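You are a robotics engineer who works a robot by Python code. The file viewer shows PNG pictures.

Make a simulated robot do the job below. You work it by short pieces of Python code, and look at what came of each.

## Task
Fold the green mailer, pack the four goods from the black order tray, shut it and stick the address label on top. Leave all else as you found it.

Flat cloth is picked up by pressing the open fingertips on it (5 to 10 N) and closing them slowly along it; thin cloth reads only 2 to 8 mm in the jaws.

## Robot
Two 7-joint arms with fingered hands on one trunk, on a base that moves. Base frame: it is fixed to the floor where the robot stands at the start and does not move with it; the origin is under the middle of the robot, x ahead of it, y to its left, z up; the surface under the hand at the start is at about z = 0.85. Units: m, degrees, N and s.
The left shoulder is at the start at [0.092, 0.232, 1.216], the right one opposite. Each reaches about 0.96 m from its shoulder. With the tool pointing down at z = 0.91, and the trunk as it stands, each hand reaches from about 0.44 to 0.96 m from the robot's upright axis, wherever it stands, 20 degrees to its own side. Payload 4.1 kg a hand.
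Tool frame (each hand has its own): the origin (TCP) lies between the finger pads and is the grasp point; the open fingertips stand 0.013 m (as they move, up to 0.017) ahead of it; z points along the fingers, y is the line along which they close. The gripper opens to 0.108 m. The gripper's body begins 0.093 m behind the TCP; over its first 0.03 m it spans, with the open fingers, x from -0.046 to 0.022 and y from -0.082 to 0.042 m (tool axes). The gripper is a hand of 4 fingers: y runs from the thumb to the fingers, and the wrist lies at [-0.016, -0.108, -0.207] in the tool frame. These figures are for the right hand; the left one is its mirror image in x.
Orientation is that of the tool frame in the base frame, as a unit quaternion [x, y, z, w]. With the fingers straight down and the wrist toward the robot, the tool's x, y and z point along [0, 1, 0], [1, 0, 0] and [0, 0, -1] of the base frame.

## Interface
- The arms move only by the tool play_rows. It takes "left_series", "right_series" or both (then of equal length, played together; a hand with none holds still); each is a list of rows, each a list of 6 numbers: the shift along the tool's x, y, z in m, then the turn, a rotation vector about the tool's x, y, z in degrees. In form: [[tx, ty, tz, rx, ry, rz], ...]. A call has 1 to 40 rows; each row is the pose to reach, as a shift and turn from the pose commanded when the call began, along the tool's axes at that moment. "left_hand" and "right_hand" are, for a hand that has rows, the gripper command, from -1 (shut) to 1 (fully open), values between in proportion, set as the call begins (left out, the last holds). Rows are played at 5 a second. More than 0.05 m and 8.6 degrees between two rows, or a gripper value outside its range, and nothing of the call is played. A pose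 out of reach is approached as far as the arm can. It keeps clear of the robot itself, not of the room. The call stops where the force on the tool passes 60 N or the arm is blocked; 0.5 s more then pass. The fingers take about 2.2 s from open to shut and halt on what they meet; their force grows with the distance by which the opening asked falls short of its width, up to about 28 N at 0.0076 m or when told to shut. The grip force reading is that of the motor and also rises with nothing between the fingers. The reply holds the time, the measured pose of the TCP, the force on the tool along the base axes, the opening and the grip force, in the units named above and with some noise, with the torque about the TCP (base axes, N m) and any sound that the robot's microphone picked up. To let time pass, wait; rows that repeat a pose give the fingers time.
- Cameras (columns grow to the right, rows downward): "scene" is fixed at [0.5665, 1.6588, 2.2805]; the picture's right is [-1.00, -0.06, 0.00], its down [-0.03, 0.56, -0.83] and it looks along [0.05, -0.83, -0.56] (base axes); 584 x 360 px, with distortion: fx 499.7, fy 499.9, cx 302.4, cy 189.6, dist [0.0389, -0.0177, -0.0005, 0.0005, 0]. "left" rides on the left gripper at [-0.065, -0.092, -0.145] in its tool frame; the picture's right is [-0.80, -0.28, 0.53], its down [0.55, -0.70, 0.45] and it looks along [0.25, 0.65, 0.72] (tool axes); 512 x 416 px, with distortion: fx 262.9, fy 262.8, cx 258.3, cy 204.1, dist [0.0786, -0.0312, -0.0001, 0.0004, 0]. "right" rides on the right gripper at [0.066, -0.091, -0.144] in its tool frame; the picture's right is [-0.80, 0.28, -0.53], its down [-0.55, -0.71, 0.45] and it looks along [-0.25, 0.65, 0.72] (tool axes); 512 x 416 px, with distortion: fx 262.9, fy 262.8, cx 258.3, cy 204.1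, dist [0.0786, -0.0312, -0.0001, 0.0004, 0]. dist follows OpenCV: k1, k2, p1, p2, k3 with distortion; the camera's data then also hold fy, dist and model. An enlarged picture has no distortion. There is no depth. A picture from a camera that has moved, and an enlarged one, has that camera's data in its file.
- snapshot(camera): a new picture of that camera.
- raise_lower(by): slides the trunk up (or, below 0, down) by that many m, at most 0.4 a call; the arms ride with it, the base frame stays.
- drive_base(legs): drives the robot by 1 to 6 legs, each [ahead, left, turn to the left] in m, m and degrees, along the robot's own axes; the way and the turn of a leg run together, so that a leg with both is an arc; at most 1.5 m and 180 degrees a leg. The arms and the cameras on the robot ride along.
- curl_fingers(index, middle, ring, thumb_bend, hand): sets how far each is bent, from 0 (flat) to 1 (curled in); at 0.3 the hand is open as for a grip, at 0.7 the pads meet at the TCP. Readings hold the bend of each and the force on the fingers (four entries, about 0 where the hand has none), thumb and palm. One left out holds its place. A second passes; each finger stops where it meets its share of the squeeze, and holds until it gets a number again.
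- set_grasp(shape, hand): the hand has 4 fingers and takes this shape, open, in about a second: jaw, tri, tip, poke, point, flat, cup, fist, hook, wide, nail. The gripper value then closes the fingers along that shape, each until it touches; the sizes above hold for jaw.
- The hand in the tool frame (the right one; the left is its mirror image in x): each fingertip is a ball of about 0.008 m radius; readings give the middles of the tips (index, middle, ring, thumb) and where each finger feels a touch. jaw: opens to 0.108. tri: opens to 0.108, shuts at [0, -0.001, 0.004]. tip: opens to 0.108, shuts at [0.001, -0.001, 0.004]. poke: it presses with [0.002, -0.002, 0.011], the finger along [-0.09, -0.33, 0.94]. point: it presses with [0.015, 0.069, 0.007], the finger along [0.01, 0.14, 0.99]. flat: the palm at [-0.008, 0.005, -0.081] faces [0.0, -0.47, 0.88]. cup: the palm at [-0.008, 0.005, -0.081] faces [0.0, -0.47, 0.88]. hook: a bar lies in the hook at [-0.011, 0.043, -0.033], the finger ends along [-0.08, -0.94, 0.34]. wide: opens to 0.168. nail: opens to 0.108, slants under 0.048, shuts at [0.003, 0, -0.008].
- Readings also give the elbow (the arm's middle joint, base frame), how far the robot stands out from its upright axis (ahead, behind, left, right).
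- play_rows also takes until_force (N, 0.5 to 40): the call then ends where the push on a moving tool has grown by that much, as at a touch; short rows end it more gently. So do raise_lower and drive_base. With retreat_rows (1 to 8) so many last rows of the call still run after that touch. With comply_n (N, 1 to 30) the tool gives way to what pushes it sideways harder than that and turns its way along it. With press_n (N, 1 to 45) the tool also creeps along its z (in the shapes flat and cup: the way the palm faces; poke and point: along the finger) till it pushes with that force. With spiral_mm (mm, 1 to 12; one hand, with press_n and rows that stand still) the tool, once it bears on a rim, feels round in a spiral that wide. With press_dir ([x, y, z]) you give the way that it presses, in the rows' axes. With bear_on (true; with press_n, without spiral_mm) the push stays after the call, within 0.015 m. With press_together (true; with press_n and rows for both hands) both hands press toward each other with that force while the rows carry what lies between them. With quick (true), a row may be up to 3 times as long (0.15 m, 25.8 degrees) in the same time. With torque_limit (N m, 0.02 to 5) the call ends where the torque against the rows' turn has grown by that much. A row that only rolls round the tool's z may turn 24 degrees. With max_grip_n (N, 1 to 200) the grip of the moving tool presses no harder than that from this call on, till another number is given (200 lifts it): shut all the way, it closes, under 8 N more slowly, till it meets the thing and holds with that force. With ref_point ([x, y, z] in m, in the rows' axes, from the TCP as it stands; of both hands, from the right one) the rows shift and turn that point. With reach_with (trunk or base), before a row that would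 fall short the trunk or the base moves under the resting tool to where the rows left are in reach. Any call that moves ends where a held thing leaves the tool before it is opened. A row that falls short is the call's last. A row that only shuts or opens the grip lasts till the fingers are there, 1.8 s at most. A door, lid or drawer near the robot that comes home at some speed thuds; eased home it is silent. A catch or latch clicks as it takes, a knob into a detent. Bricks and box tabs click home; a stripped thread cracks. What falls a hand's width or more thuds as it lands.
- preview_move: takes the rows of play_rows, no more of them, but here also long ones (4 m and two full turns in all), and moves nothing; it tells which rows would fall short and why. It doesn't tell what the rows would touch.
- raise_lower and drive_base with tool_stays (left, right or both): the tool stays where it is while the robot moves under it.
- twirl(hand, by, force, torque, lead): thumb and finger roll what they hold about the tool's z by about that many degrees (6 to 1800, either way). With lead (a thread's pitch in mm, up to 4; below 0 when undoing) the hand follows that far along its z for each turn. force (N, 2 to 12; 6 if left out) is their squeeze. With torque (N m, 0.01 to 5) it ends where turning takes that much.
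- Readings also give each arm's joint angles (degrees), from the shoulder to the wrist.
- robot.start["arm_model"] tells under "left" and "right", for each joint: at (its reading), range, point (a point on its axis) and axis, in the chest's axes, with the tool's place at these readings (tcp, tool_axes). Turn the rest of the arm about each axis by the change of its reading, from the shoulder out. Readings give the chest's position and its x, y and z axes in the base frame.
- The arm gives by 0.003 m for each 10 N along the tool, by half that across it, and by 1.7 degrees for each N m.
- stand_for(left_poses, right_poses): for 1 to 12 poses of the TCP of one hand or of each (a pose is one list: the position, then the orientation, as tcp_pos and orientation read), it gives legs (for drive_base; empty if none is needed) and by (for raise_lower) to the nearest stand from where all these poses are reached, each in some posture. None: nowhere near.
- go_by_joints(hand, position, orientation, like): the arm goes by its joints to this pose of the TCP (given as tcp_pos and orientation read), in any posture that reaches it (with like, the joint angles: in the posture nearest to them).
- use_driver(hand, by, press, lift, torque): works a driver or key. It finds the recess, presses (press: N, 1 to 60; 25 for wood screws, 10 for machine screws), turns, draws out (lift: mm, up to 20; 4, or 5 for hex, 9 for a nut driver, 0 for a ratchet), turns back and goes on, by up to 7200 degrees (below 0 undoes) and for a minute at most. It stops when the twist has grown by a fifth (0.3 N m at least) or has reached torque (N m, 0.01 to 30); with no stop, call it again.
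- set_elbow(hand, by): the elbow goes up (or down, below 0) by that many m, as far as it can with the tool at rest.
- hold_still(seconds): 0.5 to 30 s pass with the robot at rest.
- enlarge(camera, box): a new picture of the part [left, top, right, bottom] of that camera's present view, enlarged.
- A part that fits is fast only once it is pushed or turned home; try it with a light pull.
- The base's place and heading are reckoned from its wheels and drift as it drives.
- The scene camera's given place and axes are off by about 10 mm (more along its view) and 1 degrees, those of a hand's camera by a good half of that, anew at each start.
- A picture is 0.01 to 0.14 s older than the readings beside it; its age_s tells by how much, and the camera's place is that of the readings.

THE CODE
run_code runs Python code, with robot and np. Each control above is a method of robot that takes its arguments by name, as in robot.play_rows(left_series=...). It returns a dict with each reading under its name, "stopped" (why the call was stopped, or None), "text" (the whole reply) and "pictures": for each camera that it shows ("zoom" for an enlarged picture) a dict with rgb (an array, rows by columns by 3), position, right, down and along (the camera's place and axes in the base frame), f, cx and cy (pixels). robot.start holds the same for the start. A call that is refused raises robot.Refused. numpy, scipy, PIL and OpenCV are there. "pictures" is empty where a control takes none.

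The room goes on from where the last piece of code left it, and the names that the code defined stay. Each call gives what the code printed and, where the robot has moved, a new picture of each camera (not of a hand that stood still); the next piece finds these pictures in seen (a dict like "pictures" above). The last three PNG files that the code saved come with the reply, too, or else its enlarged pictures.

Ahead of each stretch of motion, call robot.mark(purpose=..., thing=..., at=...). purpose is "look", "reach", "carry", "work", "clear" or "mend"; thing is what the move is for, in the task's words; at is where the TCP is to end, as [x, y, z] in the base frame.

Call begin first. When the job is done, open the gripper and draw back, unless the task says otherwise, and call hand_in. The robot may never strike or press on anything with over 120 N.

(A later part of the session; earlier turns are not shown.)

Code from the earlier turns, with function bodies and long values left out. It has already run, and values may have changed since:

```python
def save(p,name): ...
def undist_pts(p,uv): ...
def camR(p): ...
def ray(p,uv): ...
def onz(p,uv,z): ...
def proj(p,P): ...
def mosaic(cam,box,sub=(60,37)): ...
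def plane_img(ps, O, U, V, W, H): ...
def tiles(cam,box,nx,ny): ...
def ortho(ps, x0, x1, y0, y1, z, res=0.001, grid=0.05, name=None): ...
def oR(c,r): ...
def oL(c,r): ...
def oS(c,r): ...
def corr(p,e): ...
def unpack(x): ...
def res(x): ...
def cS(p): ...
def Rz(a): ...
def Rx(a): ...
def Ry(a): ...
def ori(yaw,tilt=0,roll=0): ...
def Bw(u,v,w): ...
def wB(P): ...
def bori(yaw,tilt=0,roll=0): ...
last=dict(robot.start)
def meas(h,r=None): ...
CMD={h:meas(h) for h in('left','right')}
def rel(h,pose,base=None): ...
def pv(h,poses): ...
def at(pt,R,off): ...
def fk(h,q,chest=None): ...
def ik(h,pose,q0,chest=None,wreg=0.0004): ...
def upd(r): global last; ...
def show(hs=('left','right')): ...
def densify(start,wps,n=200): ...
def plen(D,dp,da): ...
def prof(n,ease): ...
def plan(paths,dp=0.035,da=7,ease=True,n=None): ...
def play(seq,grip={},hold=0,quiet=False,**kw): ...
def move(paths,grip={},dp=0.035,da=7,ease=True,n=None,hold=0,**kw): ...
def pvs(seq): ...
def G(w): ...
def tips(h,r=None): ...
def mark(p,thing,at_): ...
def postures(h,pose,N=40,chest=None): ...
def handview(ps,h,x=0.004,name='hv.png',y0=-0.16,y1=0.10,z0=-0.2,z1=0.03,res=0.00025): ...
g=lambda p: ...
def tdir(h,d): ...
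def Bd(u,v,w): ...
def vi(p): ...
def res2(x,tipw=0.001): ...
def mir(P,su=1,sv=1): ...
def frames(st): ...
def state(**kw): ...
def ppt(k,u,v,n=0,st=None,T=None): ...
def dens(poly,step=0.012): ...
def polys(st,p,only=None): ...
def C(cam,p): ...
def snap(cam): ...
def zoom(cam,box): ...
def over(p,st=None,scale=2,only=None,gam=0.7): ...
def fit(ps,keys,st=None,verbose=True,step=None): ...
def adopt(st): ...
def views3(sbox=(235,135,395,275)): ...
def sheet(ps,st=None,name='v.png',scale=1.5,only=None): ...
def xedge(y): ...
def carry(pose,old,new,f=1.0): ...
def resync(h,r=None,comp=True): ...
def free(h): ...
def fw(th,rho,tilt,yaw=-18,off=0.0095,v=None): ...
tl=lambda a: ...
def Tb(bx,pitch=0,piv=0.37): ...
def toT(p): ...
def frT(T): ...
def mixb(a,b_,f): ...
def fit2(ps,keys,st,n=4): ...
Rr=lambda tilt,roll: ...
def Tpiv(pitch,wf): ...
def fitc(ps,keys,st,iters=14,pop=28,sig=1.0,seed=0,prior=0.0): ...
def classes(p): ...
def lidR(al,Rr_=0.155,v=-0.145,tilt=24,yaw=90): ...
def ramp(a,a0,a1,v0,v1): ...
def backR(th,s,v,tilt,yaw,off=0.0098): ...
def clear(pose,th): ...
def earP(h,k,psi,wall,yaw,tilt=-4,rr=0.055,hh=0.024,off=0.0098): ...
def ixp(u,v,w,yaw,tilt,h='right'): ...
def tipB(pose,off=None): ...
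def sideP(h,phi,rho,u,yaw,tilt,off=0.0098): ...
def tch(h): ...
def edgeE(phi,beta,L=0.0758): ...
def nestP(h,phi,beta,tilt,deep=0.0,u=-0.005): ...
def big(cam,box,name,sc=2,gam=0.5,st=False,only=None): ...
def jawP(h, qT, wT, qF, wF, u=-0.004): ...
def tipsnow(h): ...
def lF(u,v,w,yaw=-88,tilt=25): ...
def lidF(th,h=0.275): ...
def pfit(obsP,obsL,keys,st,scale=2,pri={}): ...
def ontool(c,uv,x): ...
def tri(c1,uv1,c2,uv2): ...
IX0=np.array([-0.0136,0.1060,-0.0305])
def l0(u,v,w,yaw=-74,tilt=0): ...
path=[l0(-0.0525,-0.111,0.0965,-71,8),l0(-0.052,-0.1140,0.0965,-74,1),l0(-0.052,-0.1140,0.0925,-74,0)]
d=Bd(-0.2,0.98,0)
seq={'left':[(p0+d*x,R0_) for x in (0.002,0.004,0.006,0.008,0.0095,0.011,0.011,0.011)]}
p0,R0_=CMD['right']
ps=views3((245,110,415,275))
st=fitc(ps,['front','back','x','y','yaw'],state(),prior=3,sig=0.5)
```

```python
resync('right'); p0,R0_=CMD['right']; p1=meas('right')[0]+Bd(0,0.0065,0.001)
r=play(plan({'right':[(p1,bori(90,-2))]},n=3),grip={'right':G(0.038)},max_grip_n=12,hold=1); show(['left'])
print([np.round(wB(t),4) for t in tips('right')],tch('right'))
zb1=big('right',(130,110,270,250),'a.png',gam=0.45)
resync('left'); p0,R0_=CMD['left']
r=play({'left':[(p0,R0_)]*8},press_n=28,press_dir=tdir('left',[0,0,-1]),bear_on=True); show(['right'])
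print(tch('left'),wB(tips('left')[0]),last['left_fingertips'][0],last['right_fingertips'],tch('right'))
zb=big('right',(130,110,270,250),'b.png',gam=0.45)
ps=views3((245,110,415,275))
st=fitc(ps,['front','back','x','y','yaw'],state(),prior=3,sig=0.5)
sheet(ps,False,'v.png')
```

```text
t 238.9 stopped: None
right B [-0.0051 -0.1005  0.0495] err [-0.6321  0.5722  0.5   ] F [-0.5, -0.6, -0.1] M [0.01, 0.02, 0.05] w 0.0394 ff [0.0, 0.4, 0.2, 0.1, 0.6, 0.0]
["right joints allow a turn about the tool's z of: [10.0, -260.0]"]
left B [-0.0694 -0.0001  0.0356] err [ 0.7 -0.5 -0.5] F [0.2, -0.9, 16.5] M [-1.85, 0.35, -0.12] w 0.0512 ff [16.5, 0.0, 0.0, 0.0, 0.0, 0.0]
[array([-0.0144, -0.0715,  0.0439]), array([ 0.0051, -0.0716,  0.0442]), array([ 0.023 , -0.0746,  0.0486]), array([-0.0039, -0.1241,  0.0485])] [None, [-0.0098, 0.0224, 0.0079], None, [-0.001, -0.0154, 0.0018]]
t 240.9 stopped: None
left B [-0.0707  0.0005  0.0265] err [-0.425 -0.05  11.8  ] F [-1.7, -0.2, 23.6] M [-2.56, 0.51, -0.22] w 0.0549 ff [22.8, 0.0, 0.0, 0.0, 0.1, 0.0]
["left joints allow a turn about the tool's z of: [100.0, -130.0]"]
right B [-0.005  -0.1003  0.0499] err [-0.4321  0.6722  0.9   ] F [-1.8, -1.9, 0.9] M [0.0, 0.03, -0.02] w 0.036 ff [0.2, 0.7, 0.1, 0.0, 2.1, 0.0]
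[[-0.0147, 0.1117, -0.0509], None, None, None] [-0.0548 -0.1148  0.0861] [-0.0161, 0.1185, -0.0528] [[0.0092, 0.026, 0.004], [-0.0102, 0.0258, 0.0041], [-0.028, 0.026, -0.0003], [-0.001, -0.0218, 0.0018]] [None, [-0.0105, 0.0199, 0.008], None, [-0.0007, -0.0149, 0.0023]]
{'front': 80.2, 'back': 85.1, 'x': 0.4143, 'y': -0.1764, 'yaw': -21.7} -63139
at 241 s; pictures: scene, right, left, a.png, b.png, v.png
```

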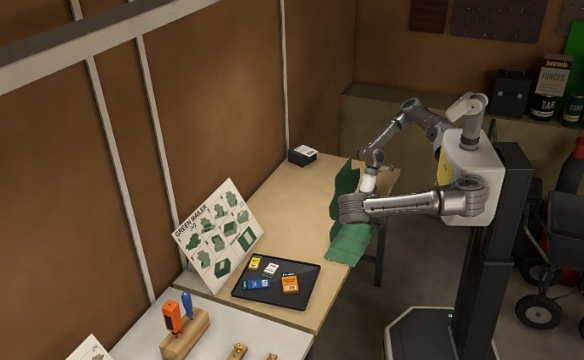

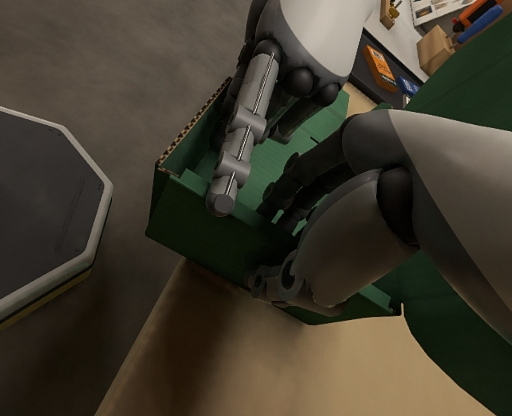

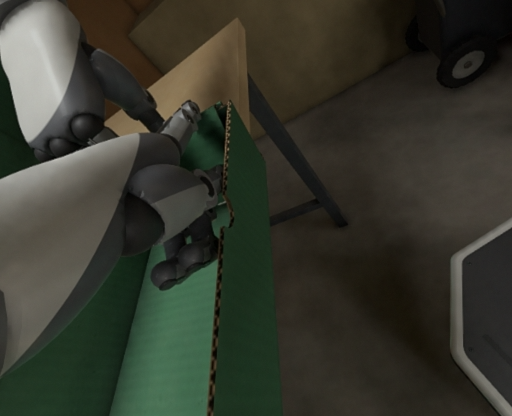

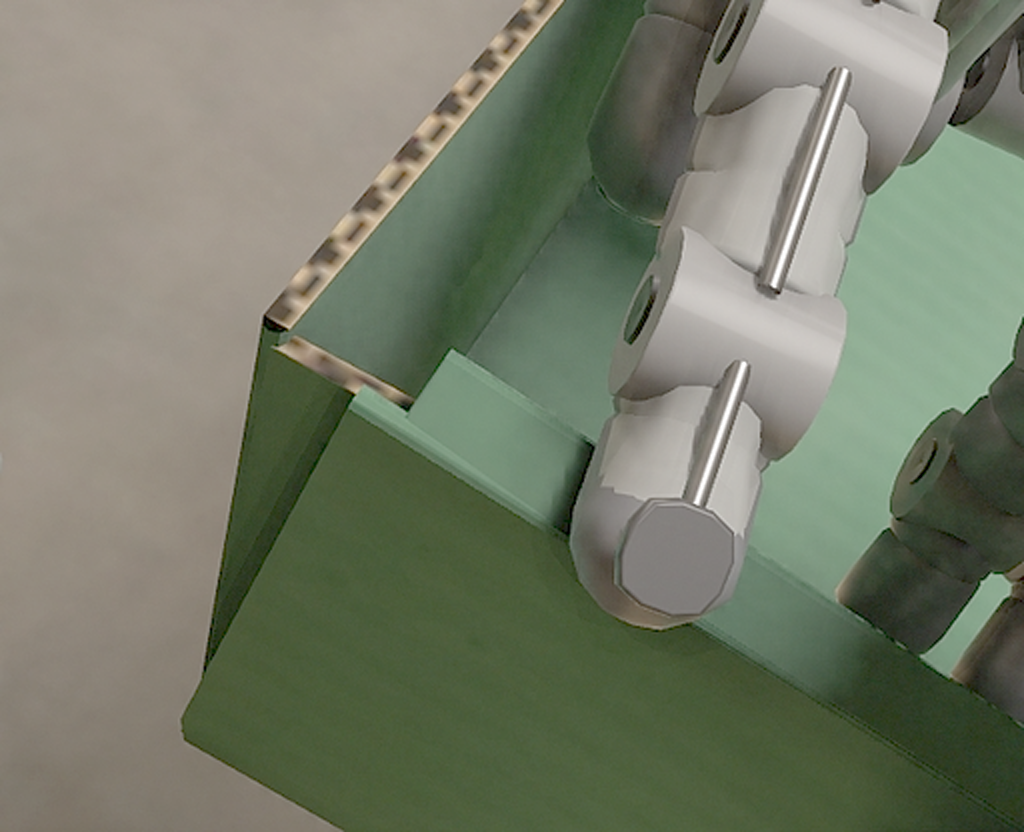

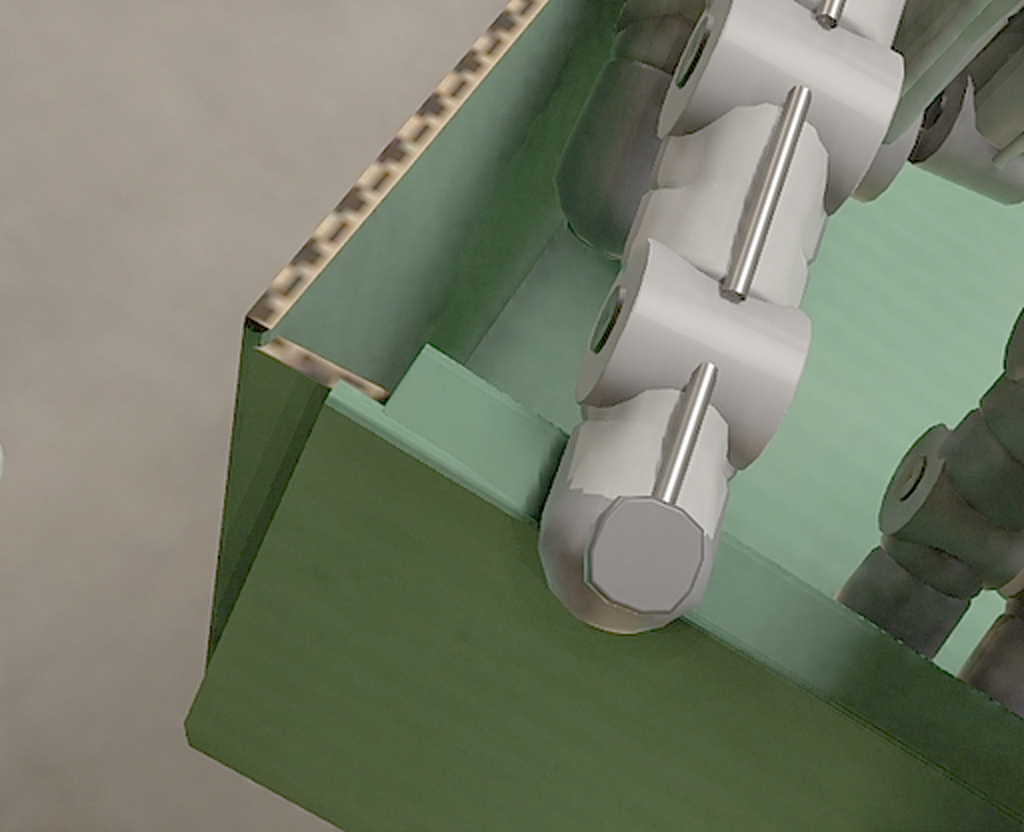

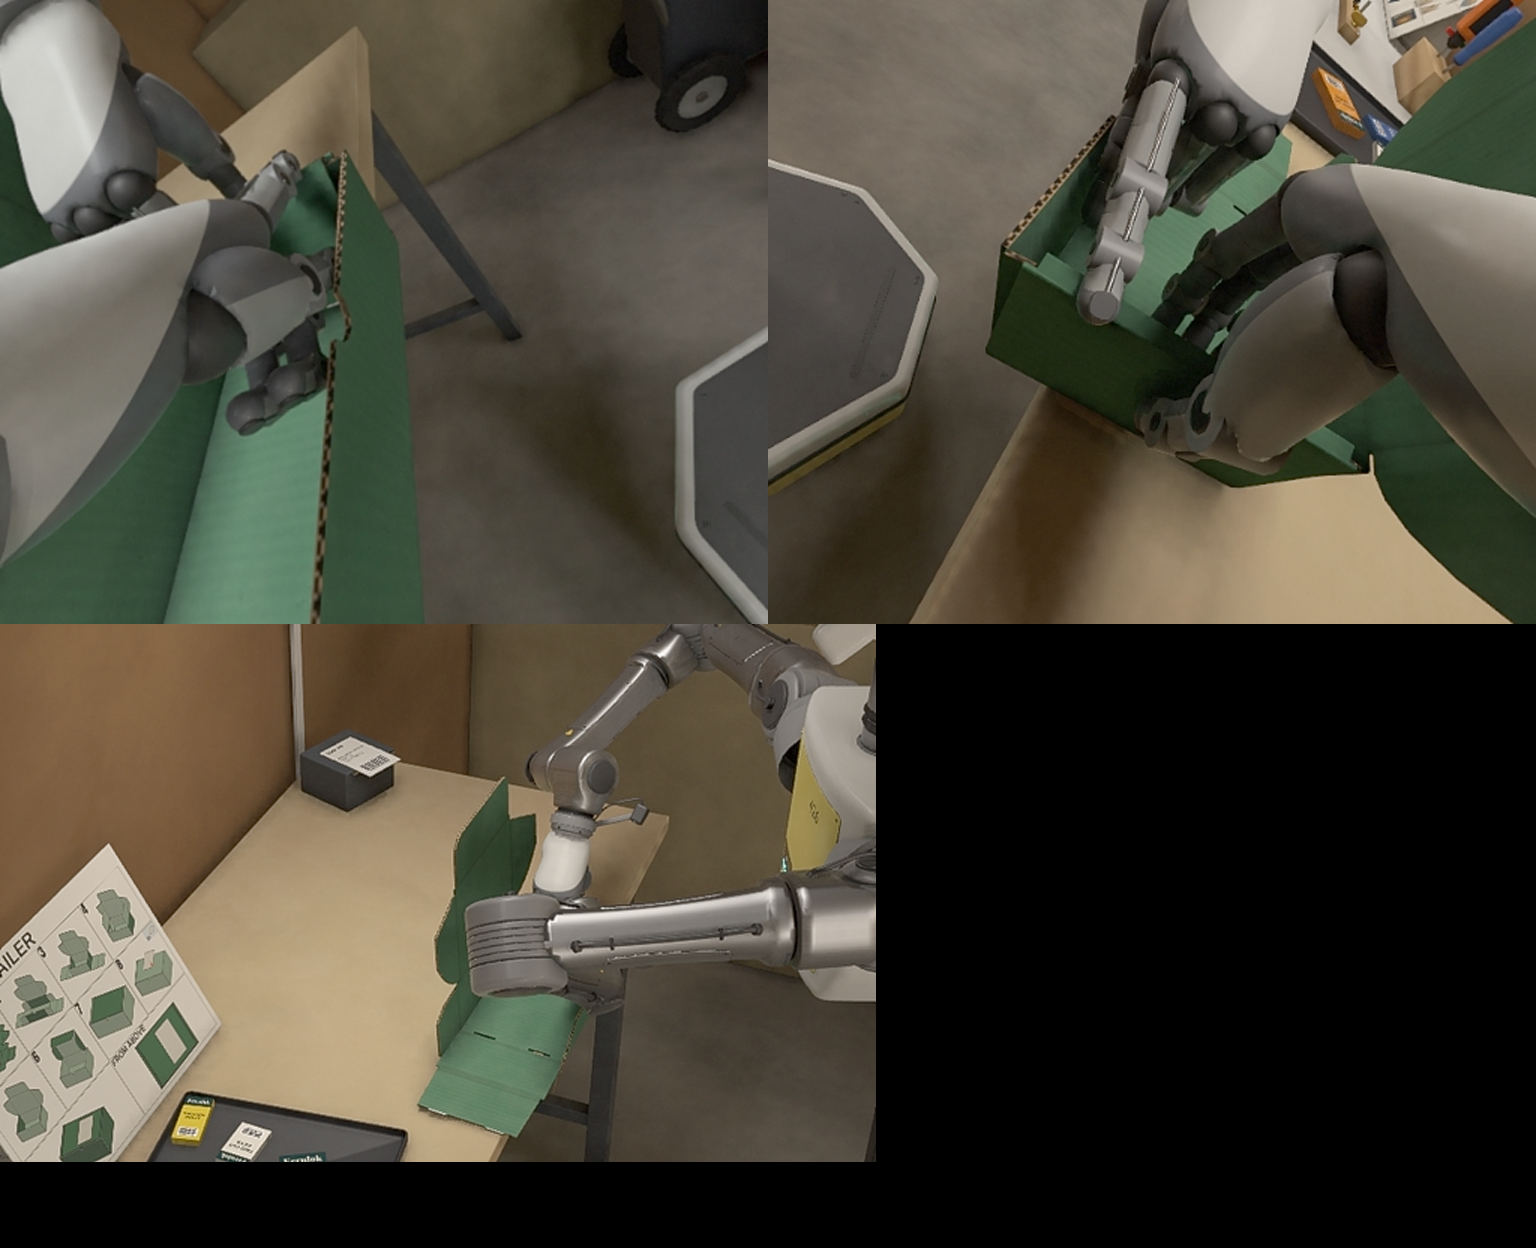

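```python
zl=big('left',(185,80,255,140),'a.png',gam=0.45)
zb=big('right',(140,140,215,205),'b.png',gam=0.45)
zc=big('right',(350,270,425,335),'c.png',gam=0.45)
print(wB(zl['position']),zl['f'],wB(zb['position']),zb['f'])
```

```text
[-0.1702  0.085   0.1732] 1860.2 [-0.0707 -0.1917  0.1938] 1693.4
at 241 s; pictures: a.png, b.png, c.png
```

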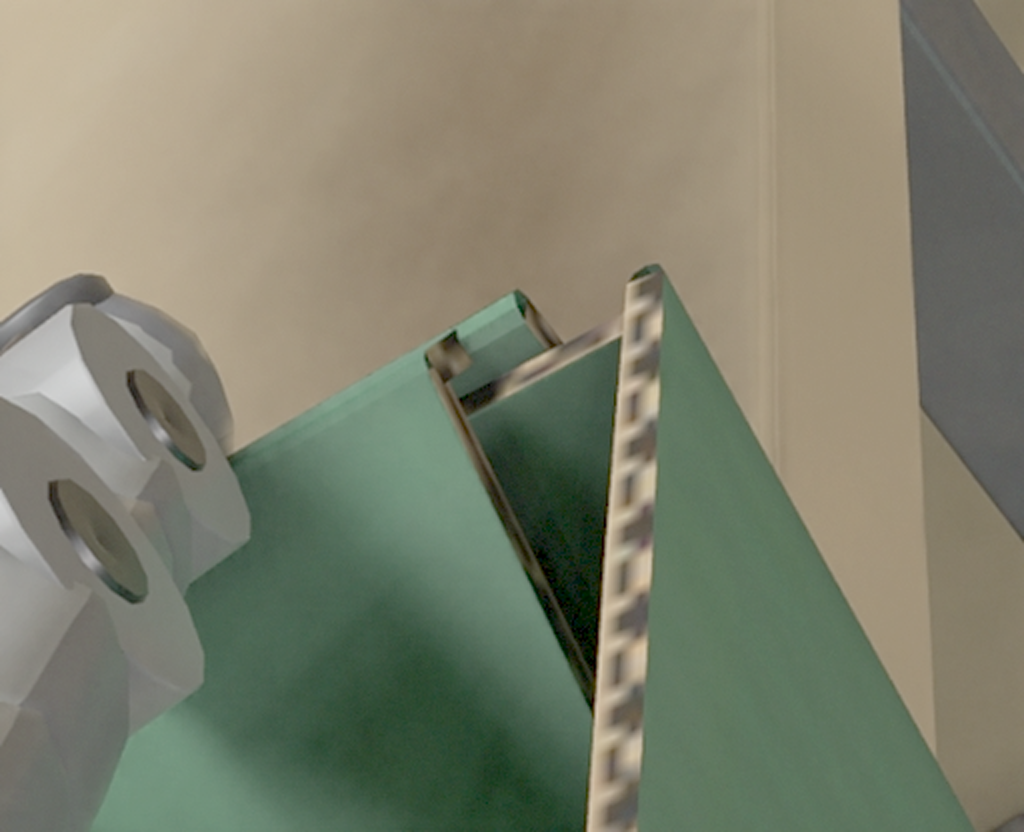

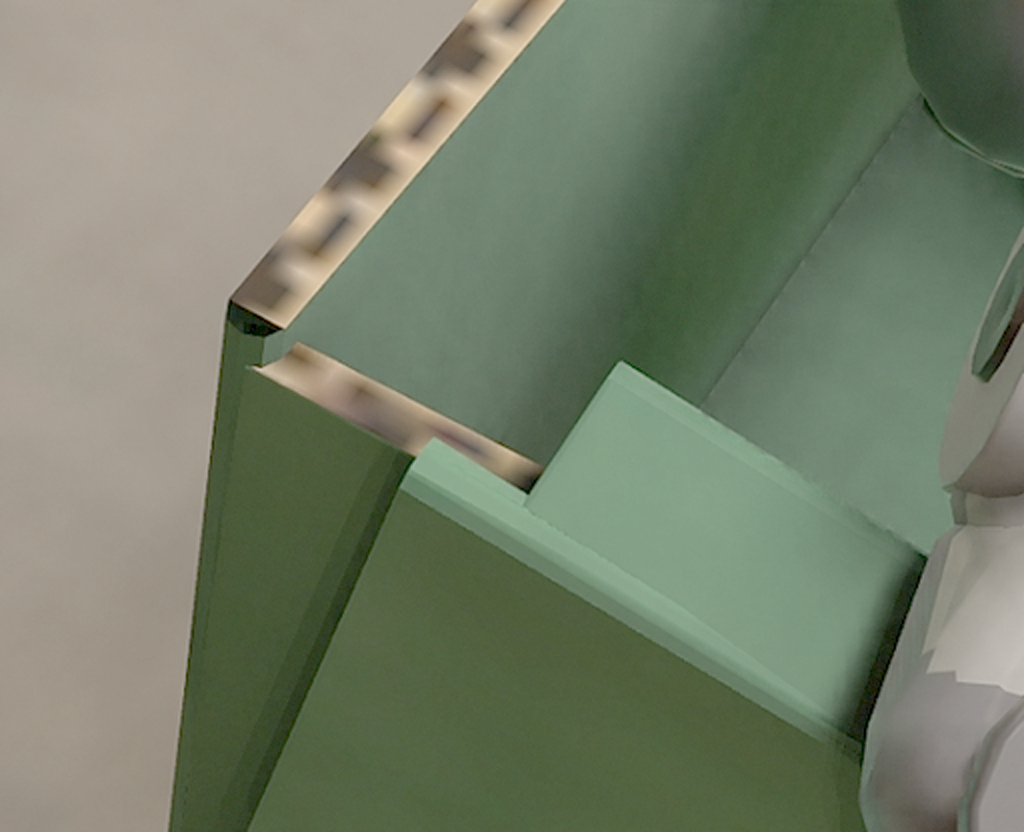

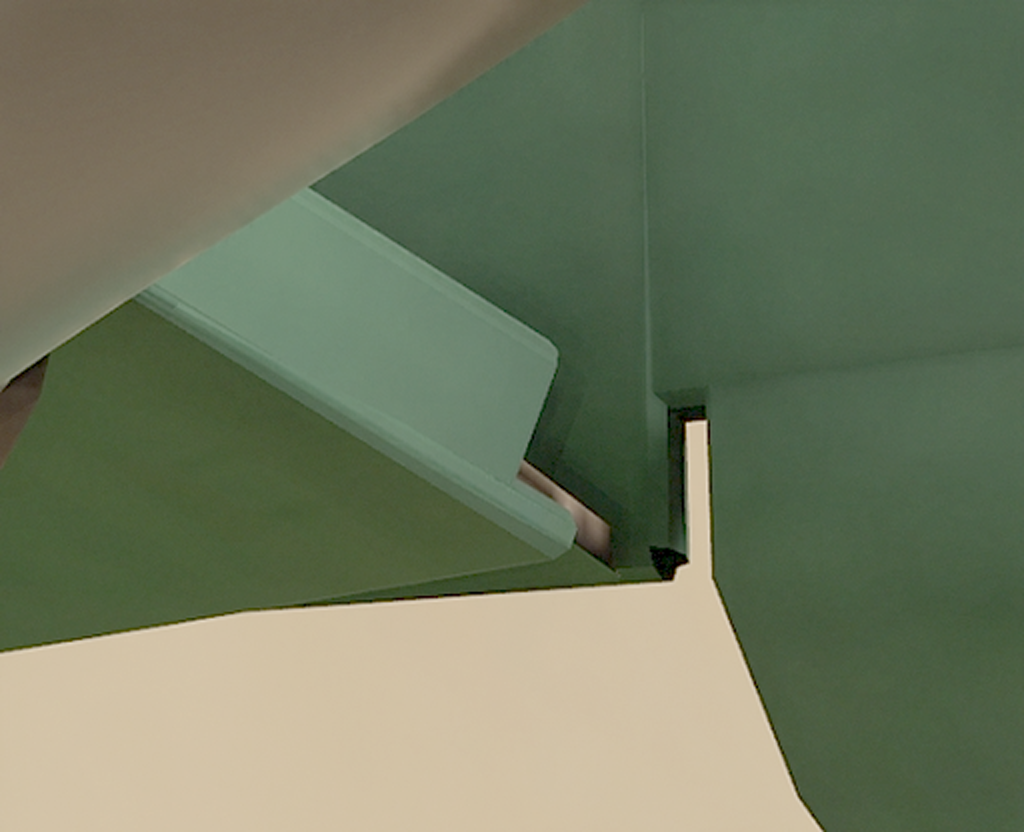

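```python
resync('right'); p0,R0_=CMD['right']
r=play({'right':[(p0+Bd(0,v,w),R0_) for v,w in [(-0.002,0),(-0.004,-0.0005),(-0.0055,-0.001),(-0.0065,-0.002),(-0.007,-0.003),(-0.007,-0.004),(-0.007,-0.004),(-0.007,-0.004)]]},grip={'right':-1},max_grip_n=7); show(['left'])
print([np.round(wB(t),4) for t in tips('right')],tch('right'),tch('left'),wB(tips('left')[0]))
zl=big('left',(185,80,255,140),'a.png',gam=0.45)
zb=big('right',(140,135,215,200),'b.png',gam=0.45)
ps=views3((245,110,415,275))
st=fitc(ps,['front','back','x','y','yaw'],state(),prior=3,sig=0.5)
sheet(ps,False,'v.png')
```

```text
t 242.9 stopped: None
right B [-0.0051 -0.1081  0.0463] err [-0.8308 -1.0835  0.85  ] F [0.3, 1.6, 3.3] M [0.03, -0.02, 0.01] w 0.0287 ff [2.8, 0.9, 0.5, 0.0, 3.1, 0.0]
["right joints allow a turn about the tool's z of: [10.0, -260.0]"]
left B [-0.0716 -0.001   0.0215] err [-1.825 -1.05   6.8  ] F [-3.2, -1.0, 25.5] M [-2.71, 0.54, -0.24] w 0.0565 ff [25.6, 0.1, 0.0, 0.1, 0.0, 0.0]
[array([-0.014 , -0.0855,  0.0415]), array([ 0.0046, -0.0857,  0.0416]), array([ 0.0225, -0.0862,  0.0451]), array([-0.0045, -0.1222,  0.0452])] [[0.008, 0.0172, 0.0058], [-0.0107, 0.0169, 0.0067], [-0.0274, 0.016, 0.0025], [0.0005, -0.0091, 0.0005]] [[-0.0165, 0.1126, -0.0545], None, None, None] [-0.0565 -0.1172  0.0854]
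{'front': 80.5, 'back': 86.6, 'x': 0.4157, 'y': -0.1746, 'yaw': -22.3} -62205
at 243 s; pictures: scene, right, left, a.png, b.png, v.png
```

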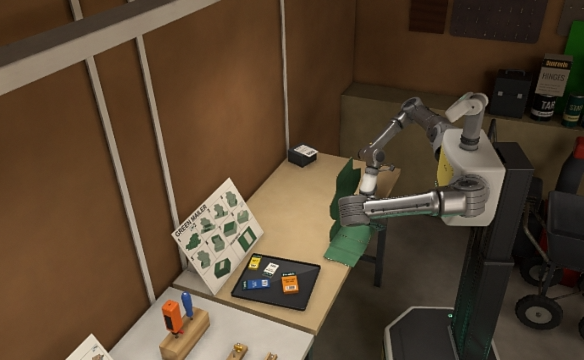

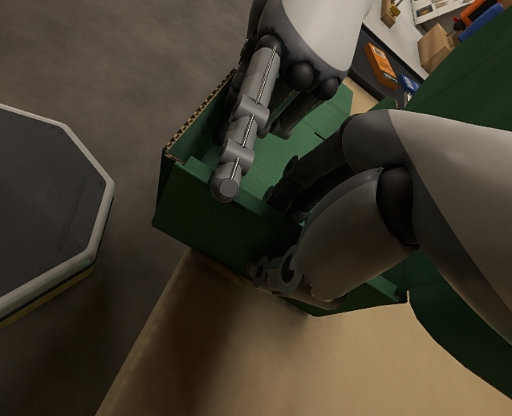

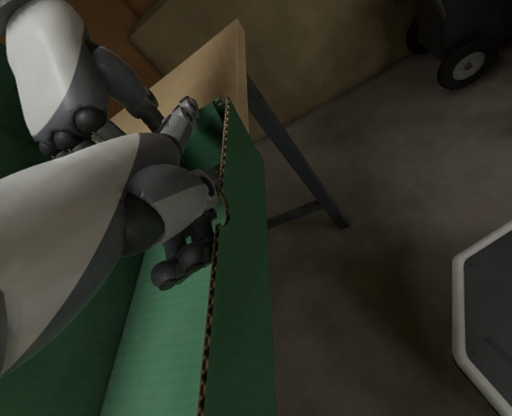

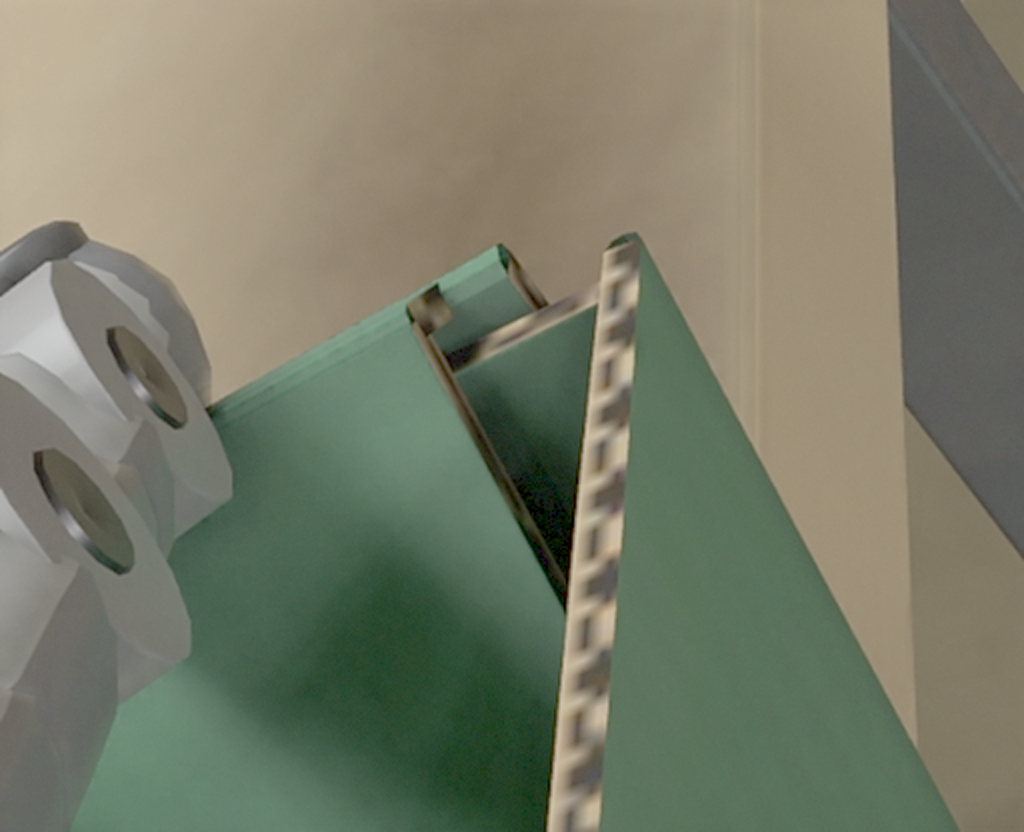

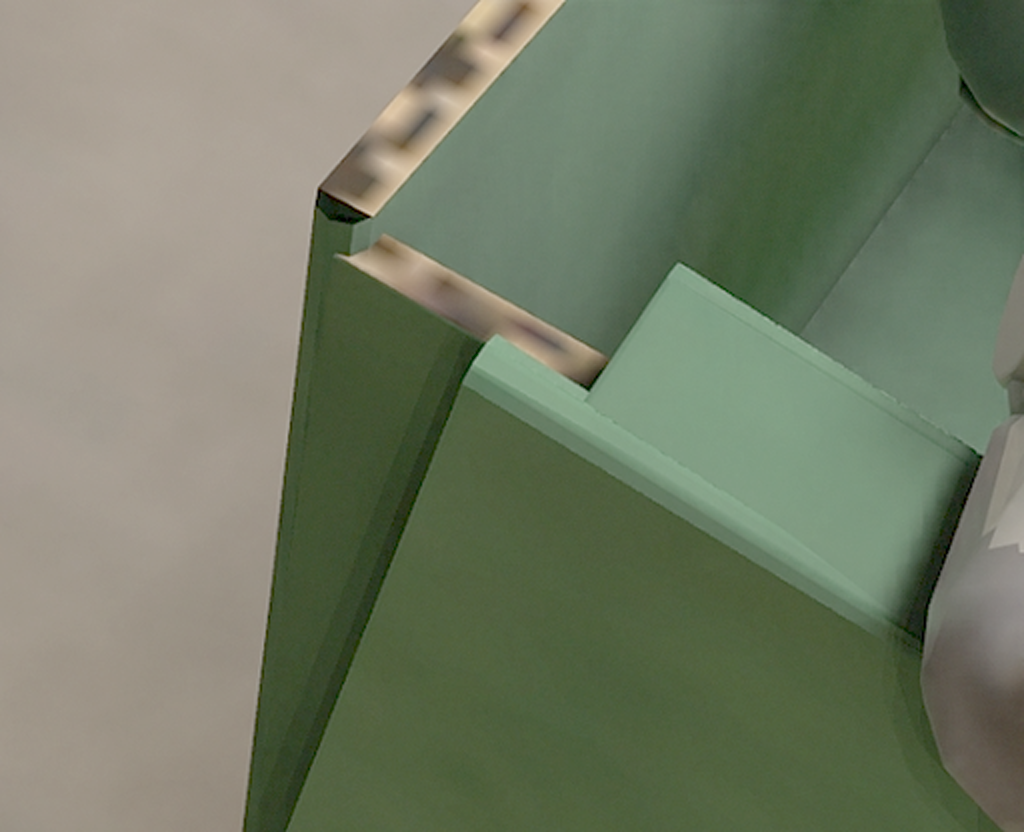

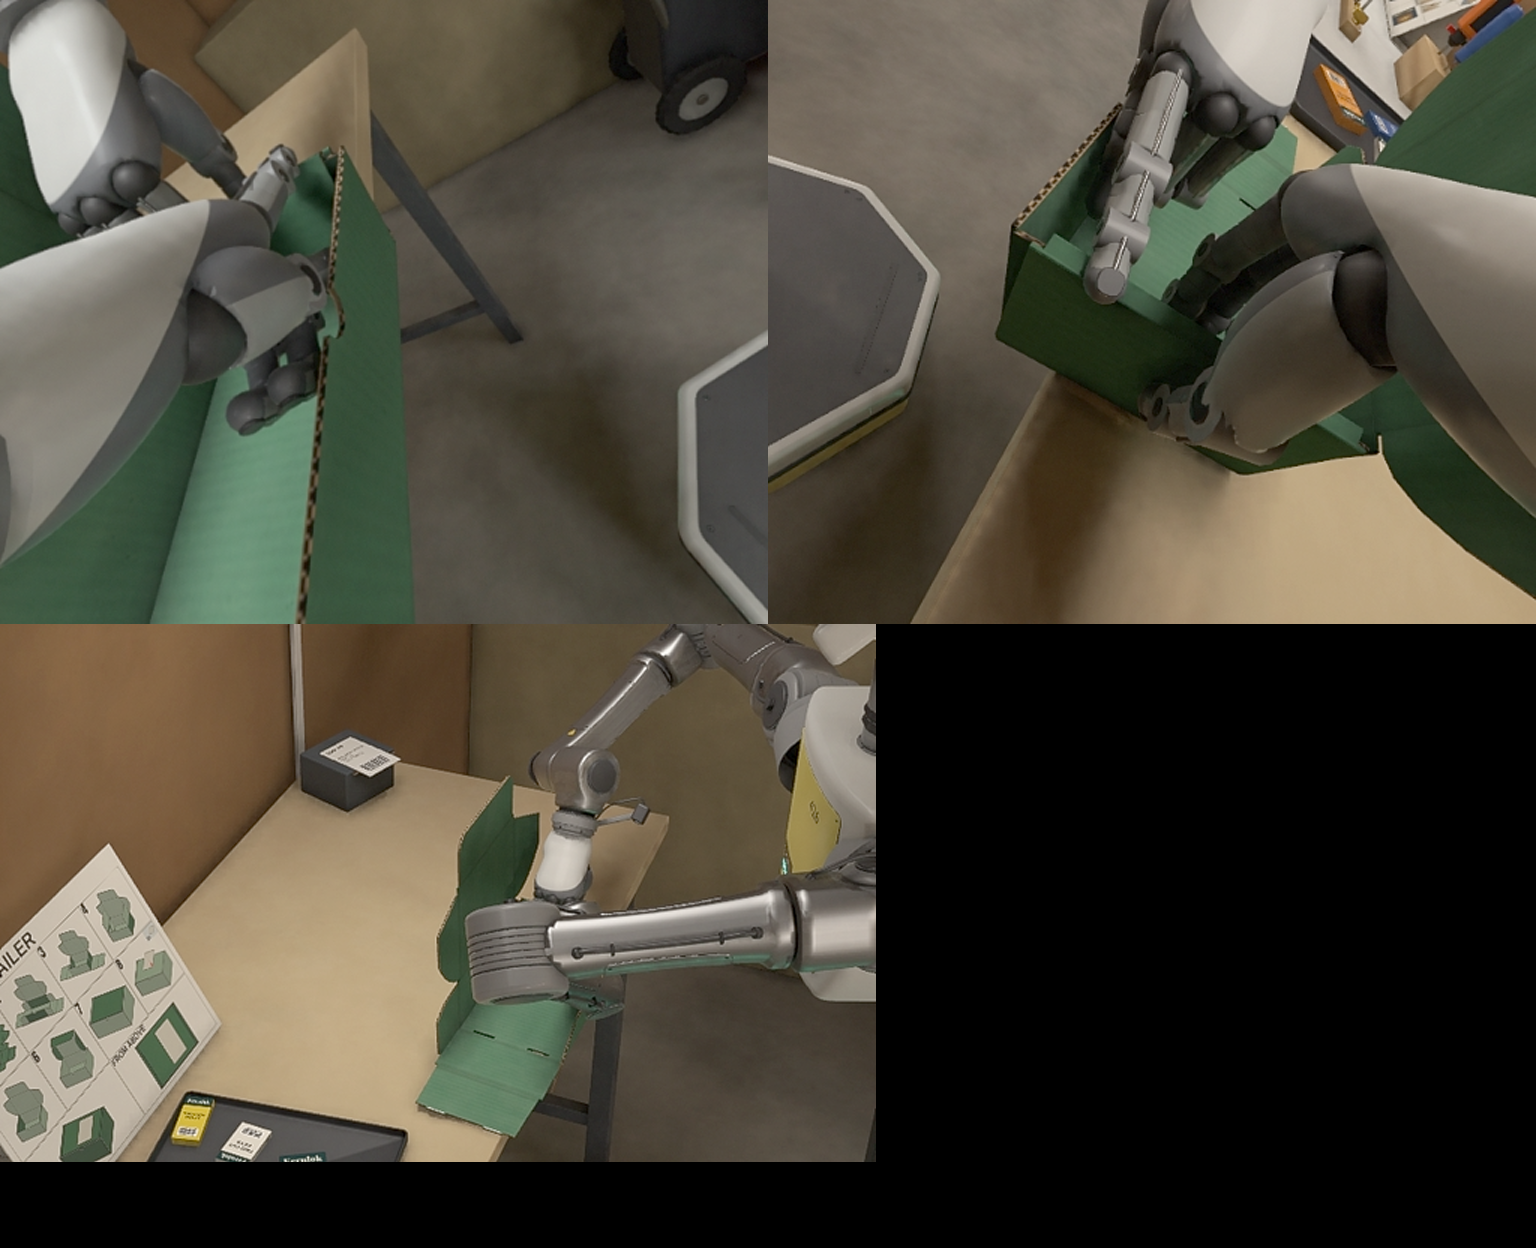

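```python
resync('right'); p0,R0_=CMD['right']
r=play({'right':[(p0+Bd(0,v,w),R0_) for v,w in [(-0.002,-0.001),(-0.004,-0.002),(-0.005,-0.003),(-0.005,-0.004),(-0.005,-0.005),(-0.005,-0.005),(-0.005,-0.005)]]},grip={'right':-1},max_grip_n=200); show(['left'])
print([np.round(wB(t),4) for t in tips('right')],tch('right'),tch('left'),wB(tips('left')[0]))
zl=big('left',(185,80,255,140),'a.png',gam=0.45)
zb=big('right',(140,135,215,200),'b.png',gam=0.45)
ps=views3((245,110,415,275))
st=fitc(ps,['front','back','x','y','yaw'],state(),prior=3,sig=0.5)
sheet(ps,False,'v.png')
```

```text
t 244.8 stopped: None
right B [-0.0044 -0.1133  0.0422] err [ 0.6458 -0.0632  2.55  ] F [3.5, 0.9, 8.4] M [0.09, 0.02, 0.07] w 0.0203 ff [13.5, 6.0, 2.7, 0.0, 21.1, 0.0]
["right joints allow a turn about the tool's z of: [10.0, -260.0]"]
left B [-0.0696  0.0006  0.0222] err [ 0.575 -0.35   7.5  ] F [-2.0, -3.9, 26.8] M [-2.64, 0.59, -0.18] w 0.0575 ff [26.3, 0.0, 0.1, 0.1, 0.9, 0.0]
[array([-0.0128, -0.0952,  0.037 ]), array([ 0.0061, -0.0952,  0.0374]), array([ 0.0242, -0.0952,  0.0408]), array([-0.0054, -0.1234,  0.0421])] [[0.0085, 0.0128, 0.0047], [-0.0107, 0.0125, 0.0052], [-0.0285, 0.0114, 0.0015], [0.0012, -0.0035, 0.0008]] [[-0.0157, 0.114, -0.055], None, None, [-0.0202, 0.0176, -0.0546]] [-0.0529 -0.1158  0.0864]
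{'front': 82.6, 'back': 85.3, 'x': 0.4142, 'y': -0.1768, 'yaw': -22.4} -64697
at 245 s; pictures: scene, right, a.png, b.png, v.png
```

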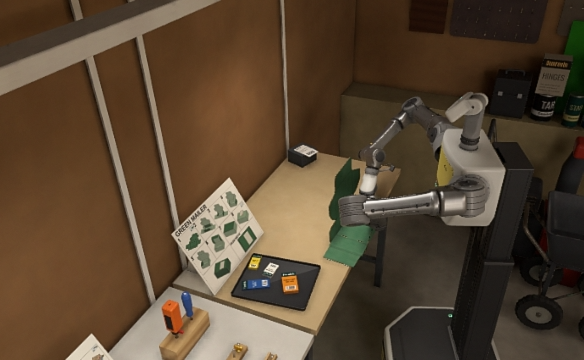

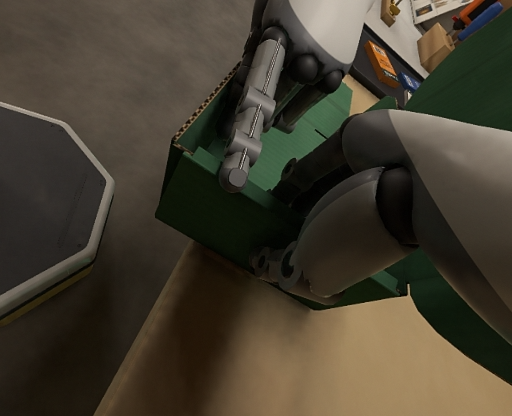

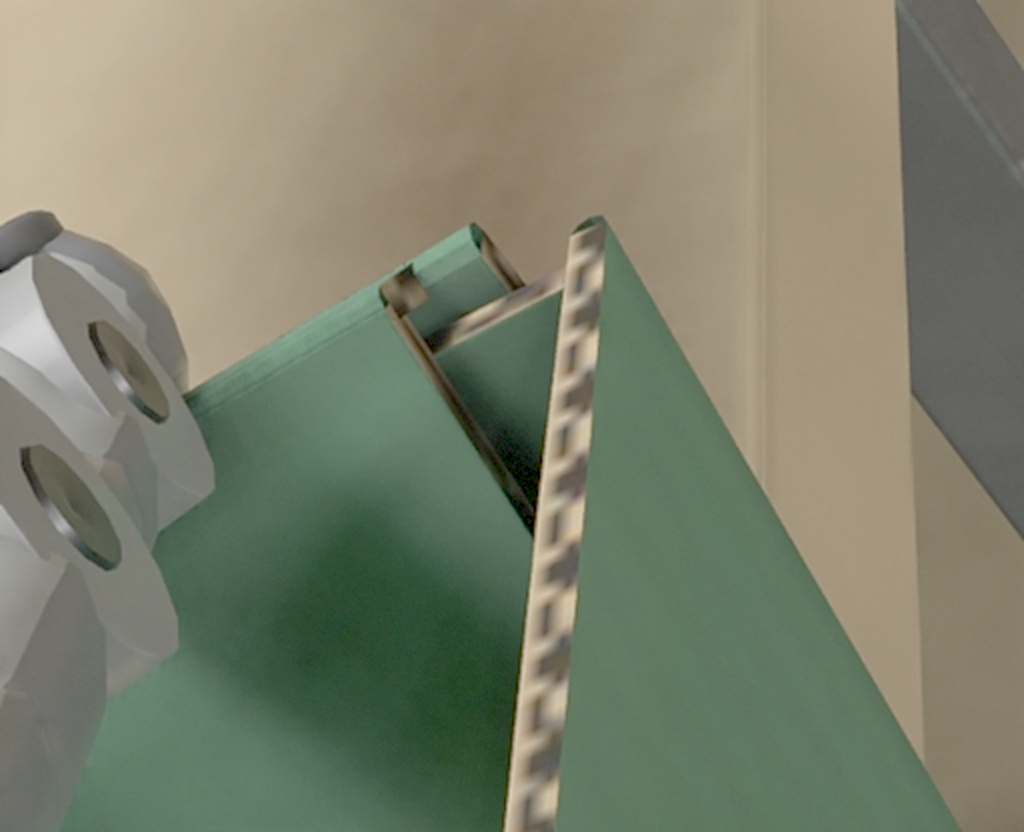

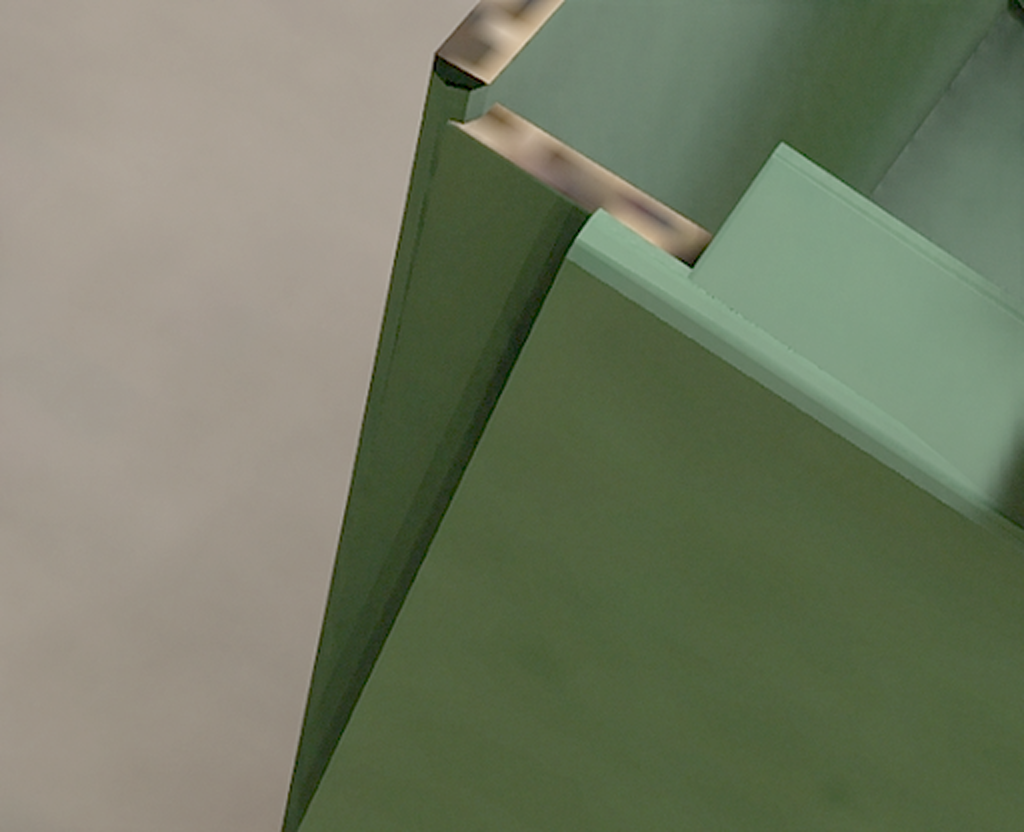

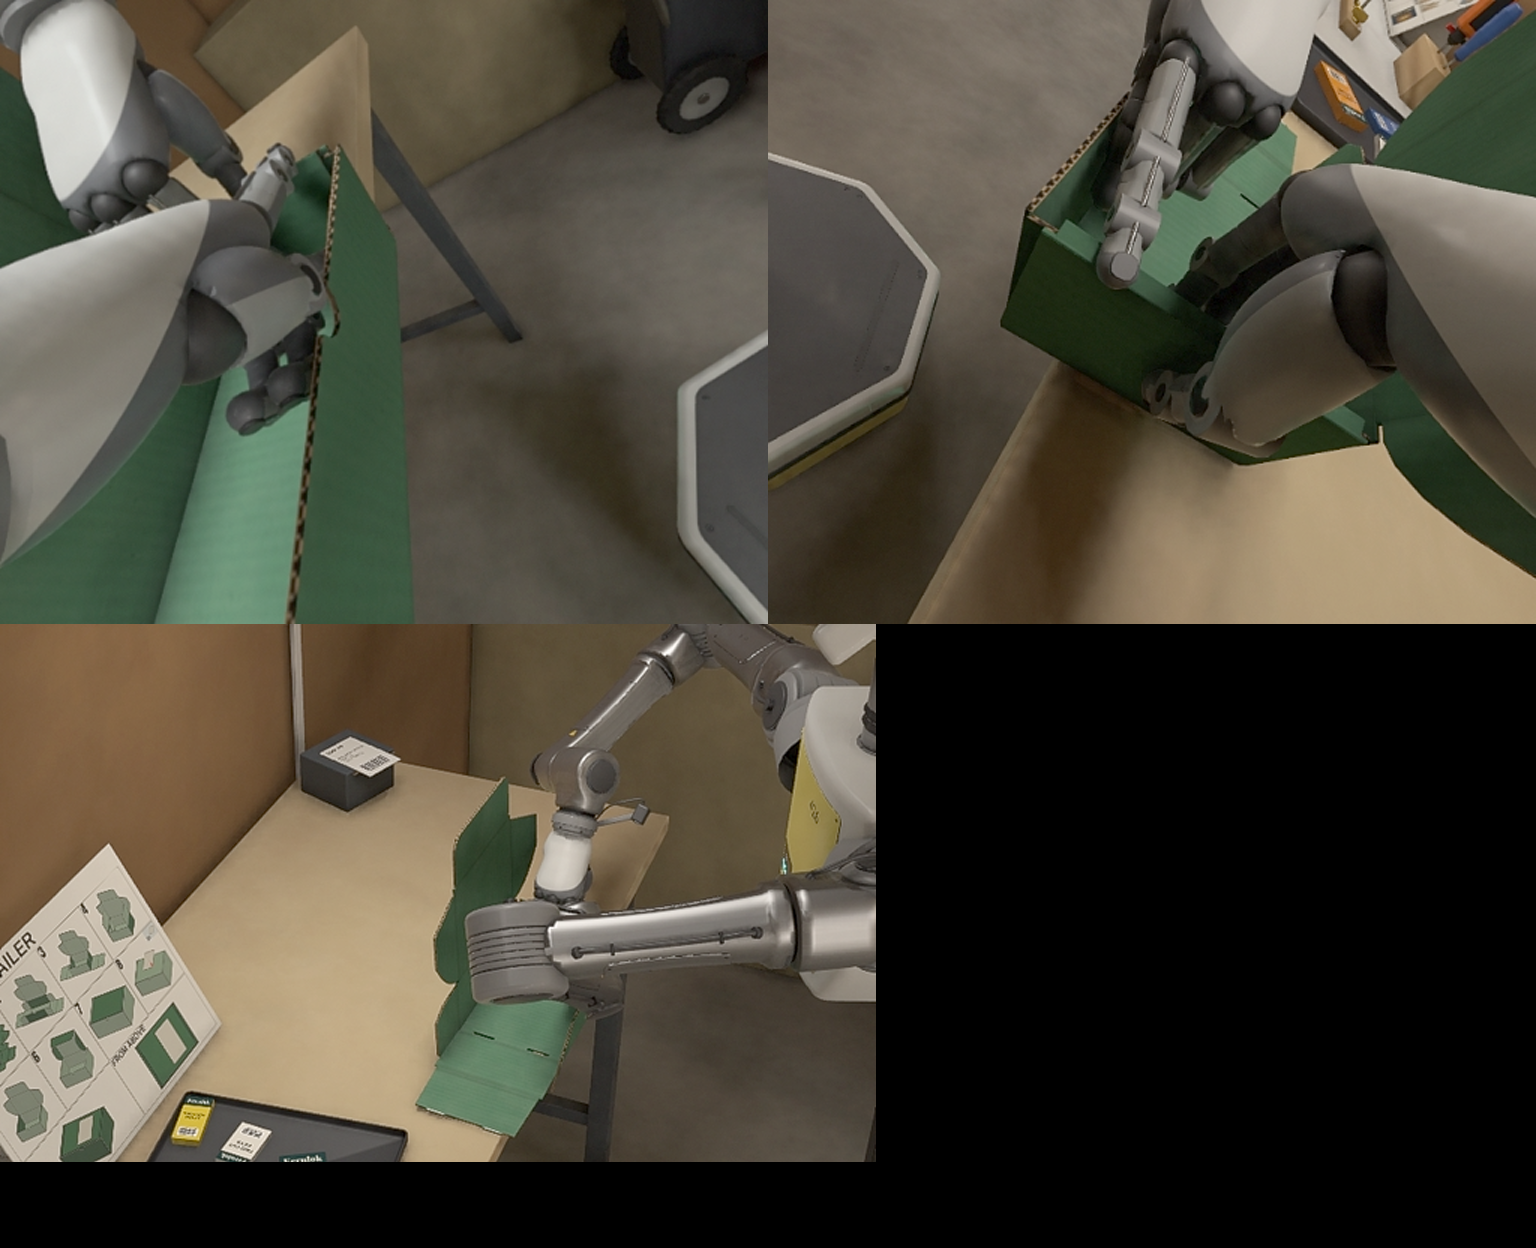

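```python
resync('left'); p0,R0_=CMD['left']; off=np.array(last['left_fingertips'][0]); tp=p0+R0_@off
seq={'left':[at(tp+Bd(0.0007*i,0.0003*i,0),Rz(-1.4*i)@R0_,off) for i in (1,2,3,4,5,5,5)]}
r=play(seq,press_n=30,press_dir=tdir('left',[0,0,-1]),bear_on=True); show(['right'])
print([np.round(wB(t),4) for t in tips('right')],tch('right'),tch('left'),wB(tips('left')[0]))
zl=big('left',(185,80,275,170),'a.png',gam=0.45)
zb=big('right',(140,120,230,210),'b.png',gam=0.45)
ps=views3((245,110,415,275))
st=fitc(ps,['front','back','x','y','yaw'],state(),prior=3,sig=0.5)
sheet(ps,False,'v.png')
```

```text
t 245.8 stopped: stopped in row 3 (left hand): the held thing left the tool; the commanded pose is now the measured one
left B [-0.0651 -0.0019  0.0271] err [-0.45  -0.625  6.   ] F [-1.8, -2.5, 12.0] M [-1.3, 0.33, -0.1] w 0.0503 ff [13.7, 0.0, 0.0, 0.1, 0.2, 0.0]
["left joints allow a turn about the tool's z of: [110.0, -130.0]", 'stopped in row 3 (left hand): the held thing left the tool; the commanded pose is now the measured one']
right B [-0.004  -0.1128  0.0427] err [1.1458 0.2368 3.05  ] F [-0.1, 2.8, 0.8] M [0.04, 0.02, 0.02] w 0.0197 ff [13.5, 5.6, 2.7, 0.0, 20.3, 0.0]
[array([-0.0114, -0.0943,  0.0383]), array([ 0.0065, -0.0947,  0.0378]), array([ 0.024 , -0.0963,  0.0421]), array([-0.0047, -0.1215,  0.0418])] [[0.0085, 0.0143, 0.0051], [-0.0084, 0.0131, 0.005], [-0.0271, 0.0105, 0.0014], [0.0013, -0.0043, 0.0013]] [[-0.0156, 0.1111, -0.0444], None, None, [-0.0214, 0.0231, -0.0483]] [-0.0534 -0.1119  0.0855]
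{'front': 81.8, 'back': 85.2, 'x': 0.4211, 'y': -0.1797, 'yaw': -25.7} -63141
at 246 s; pictures: scene, left, a.png, b.png, v.png
```

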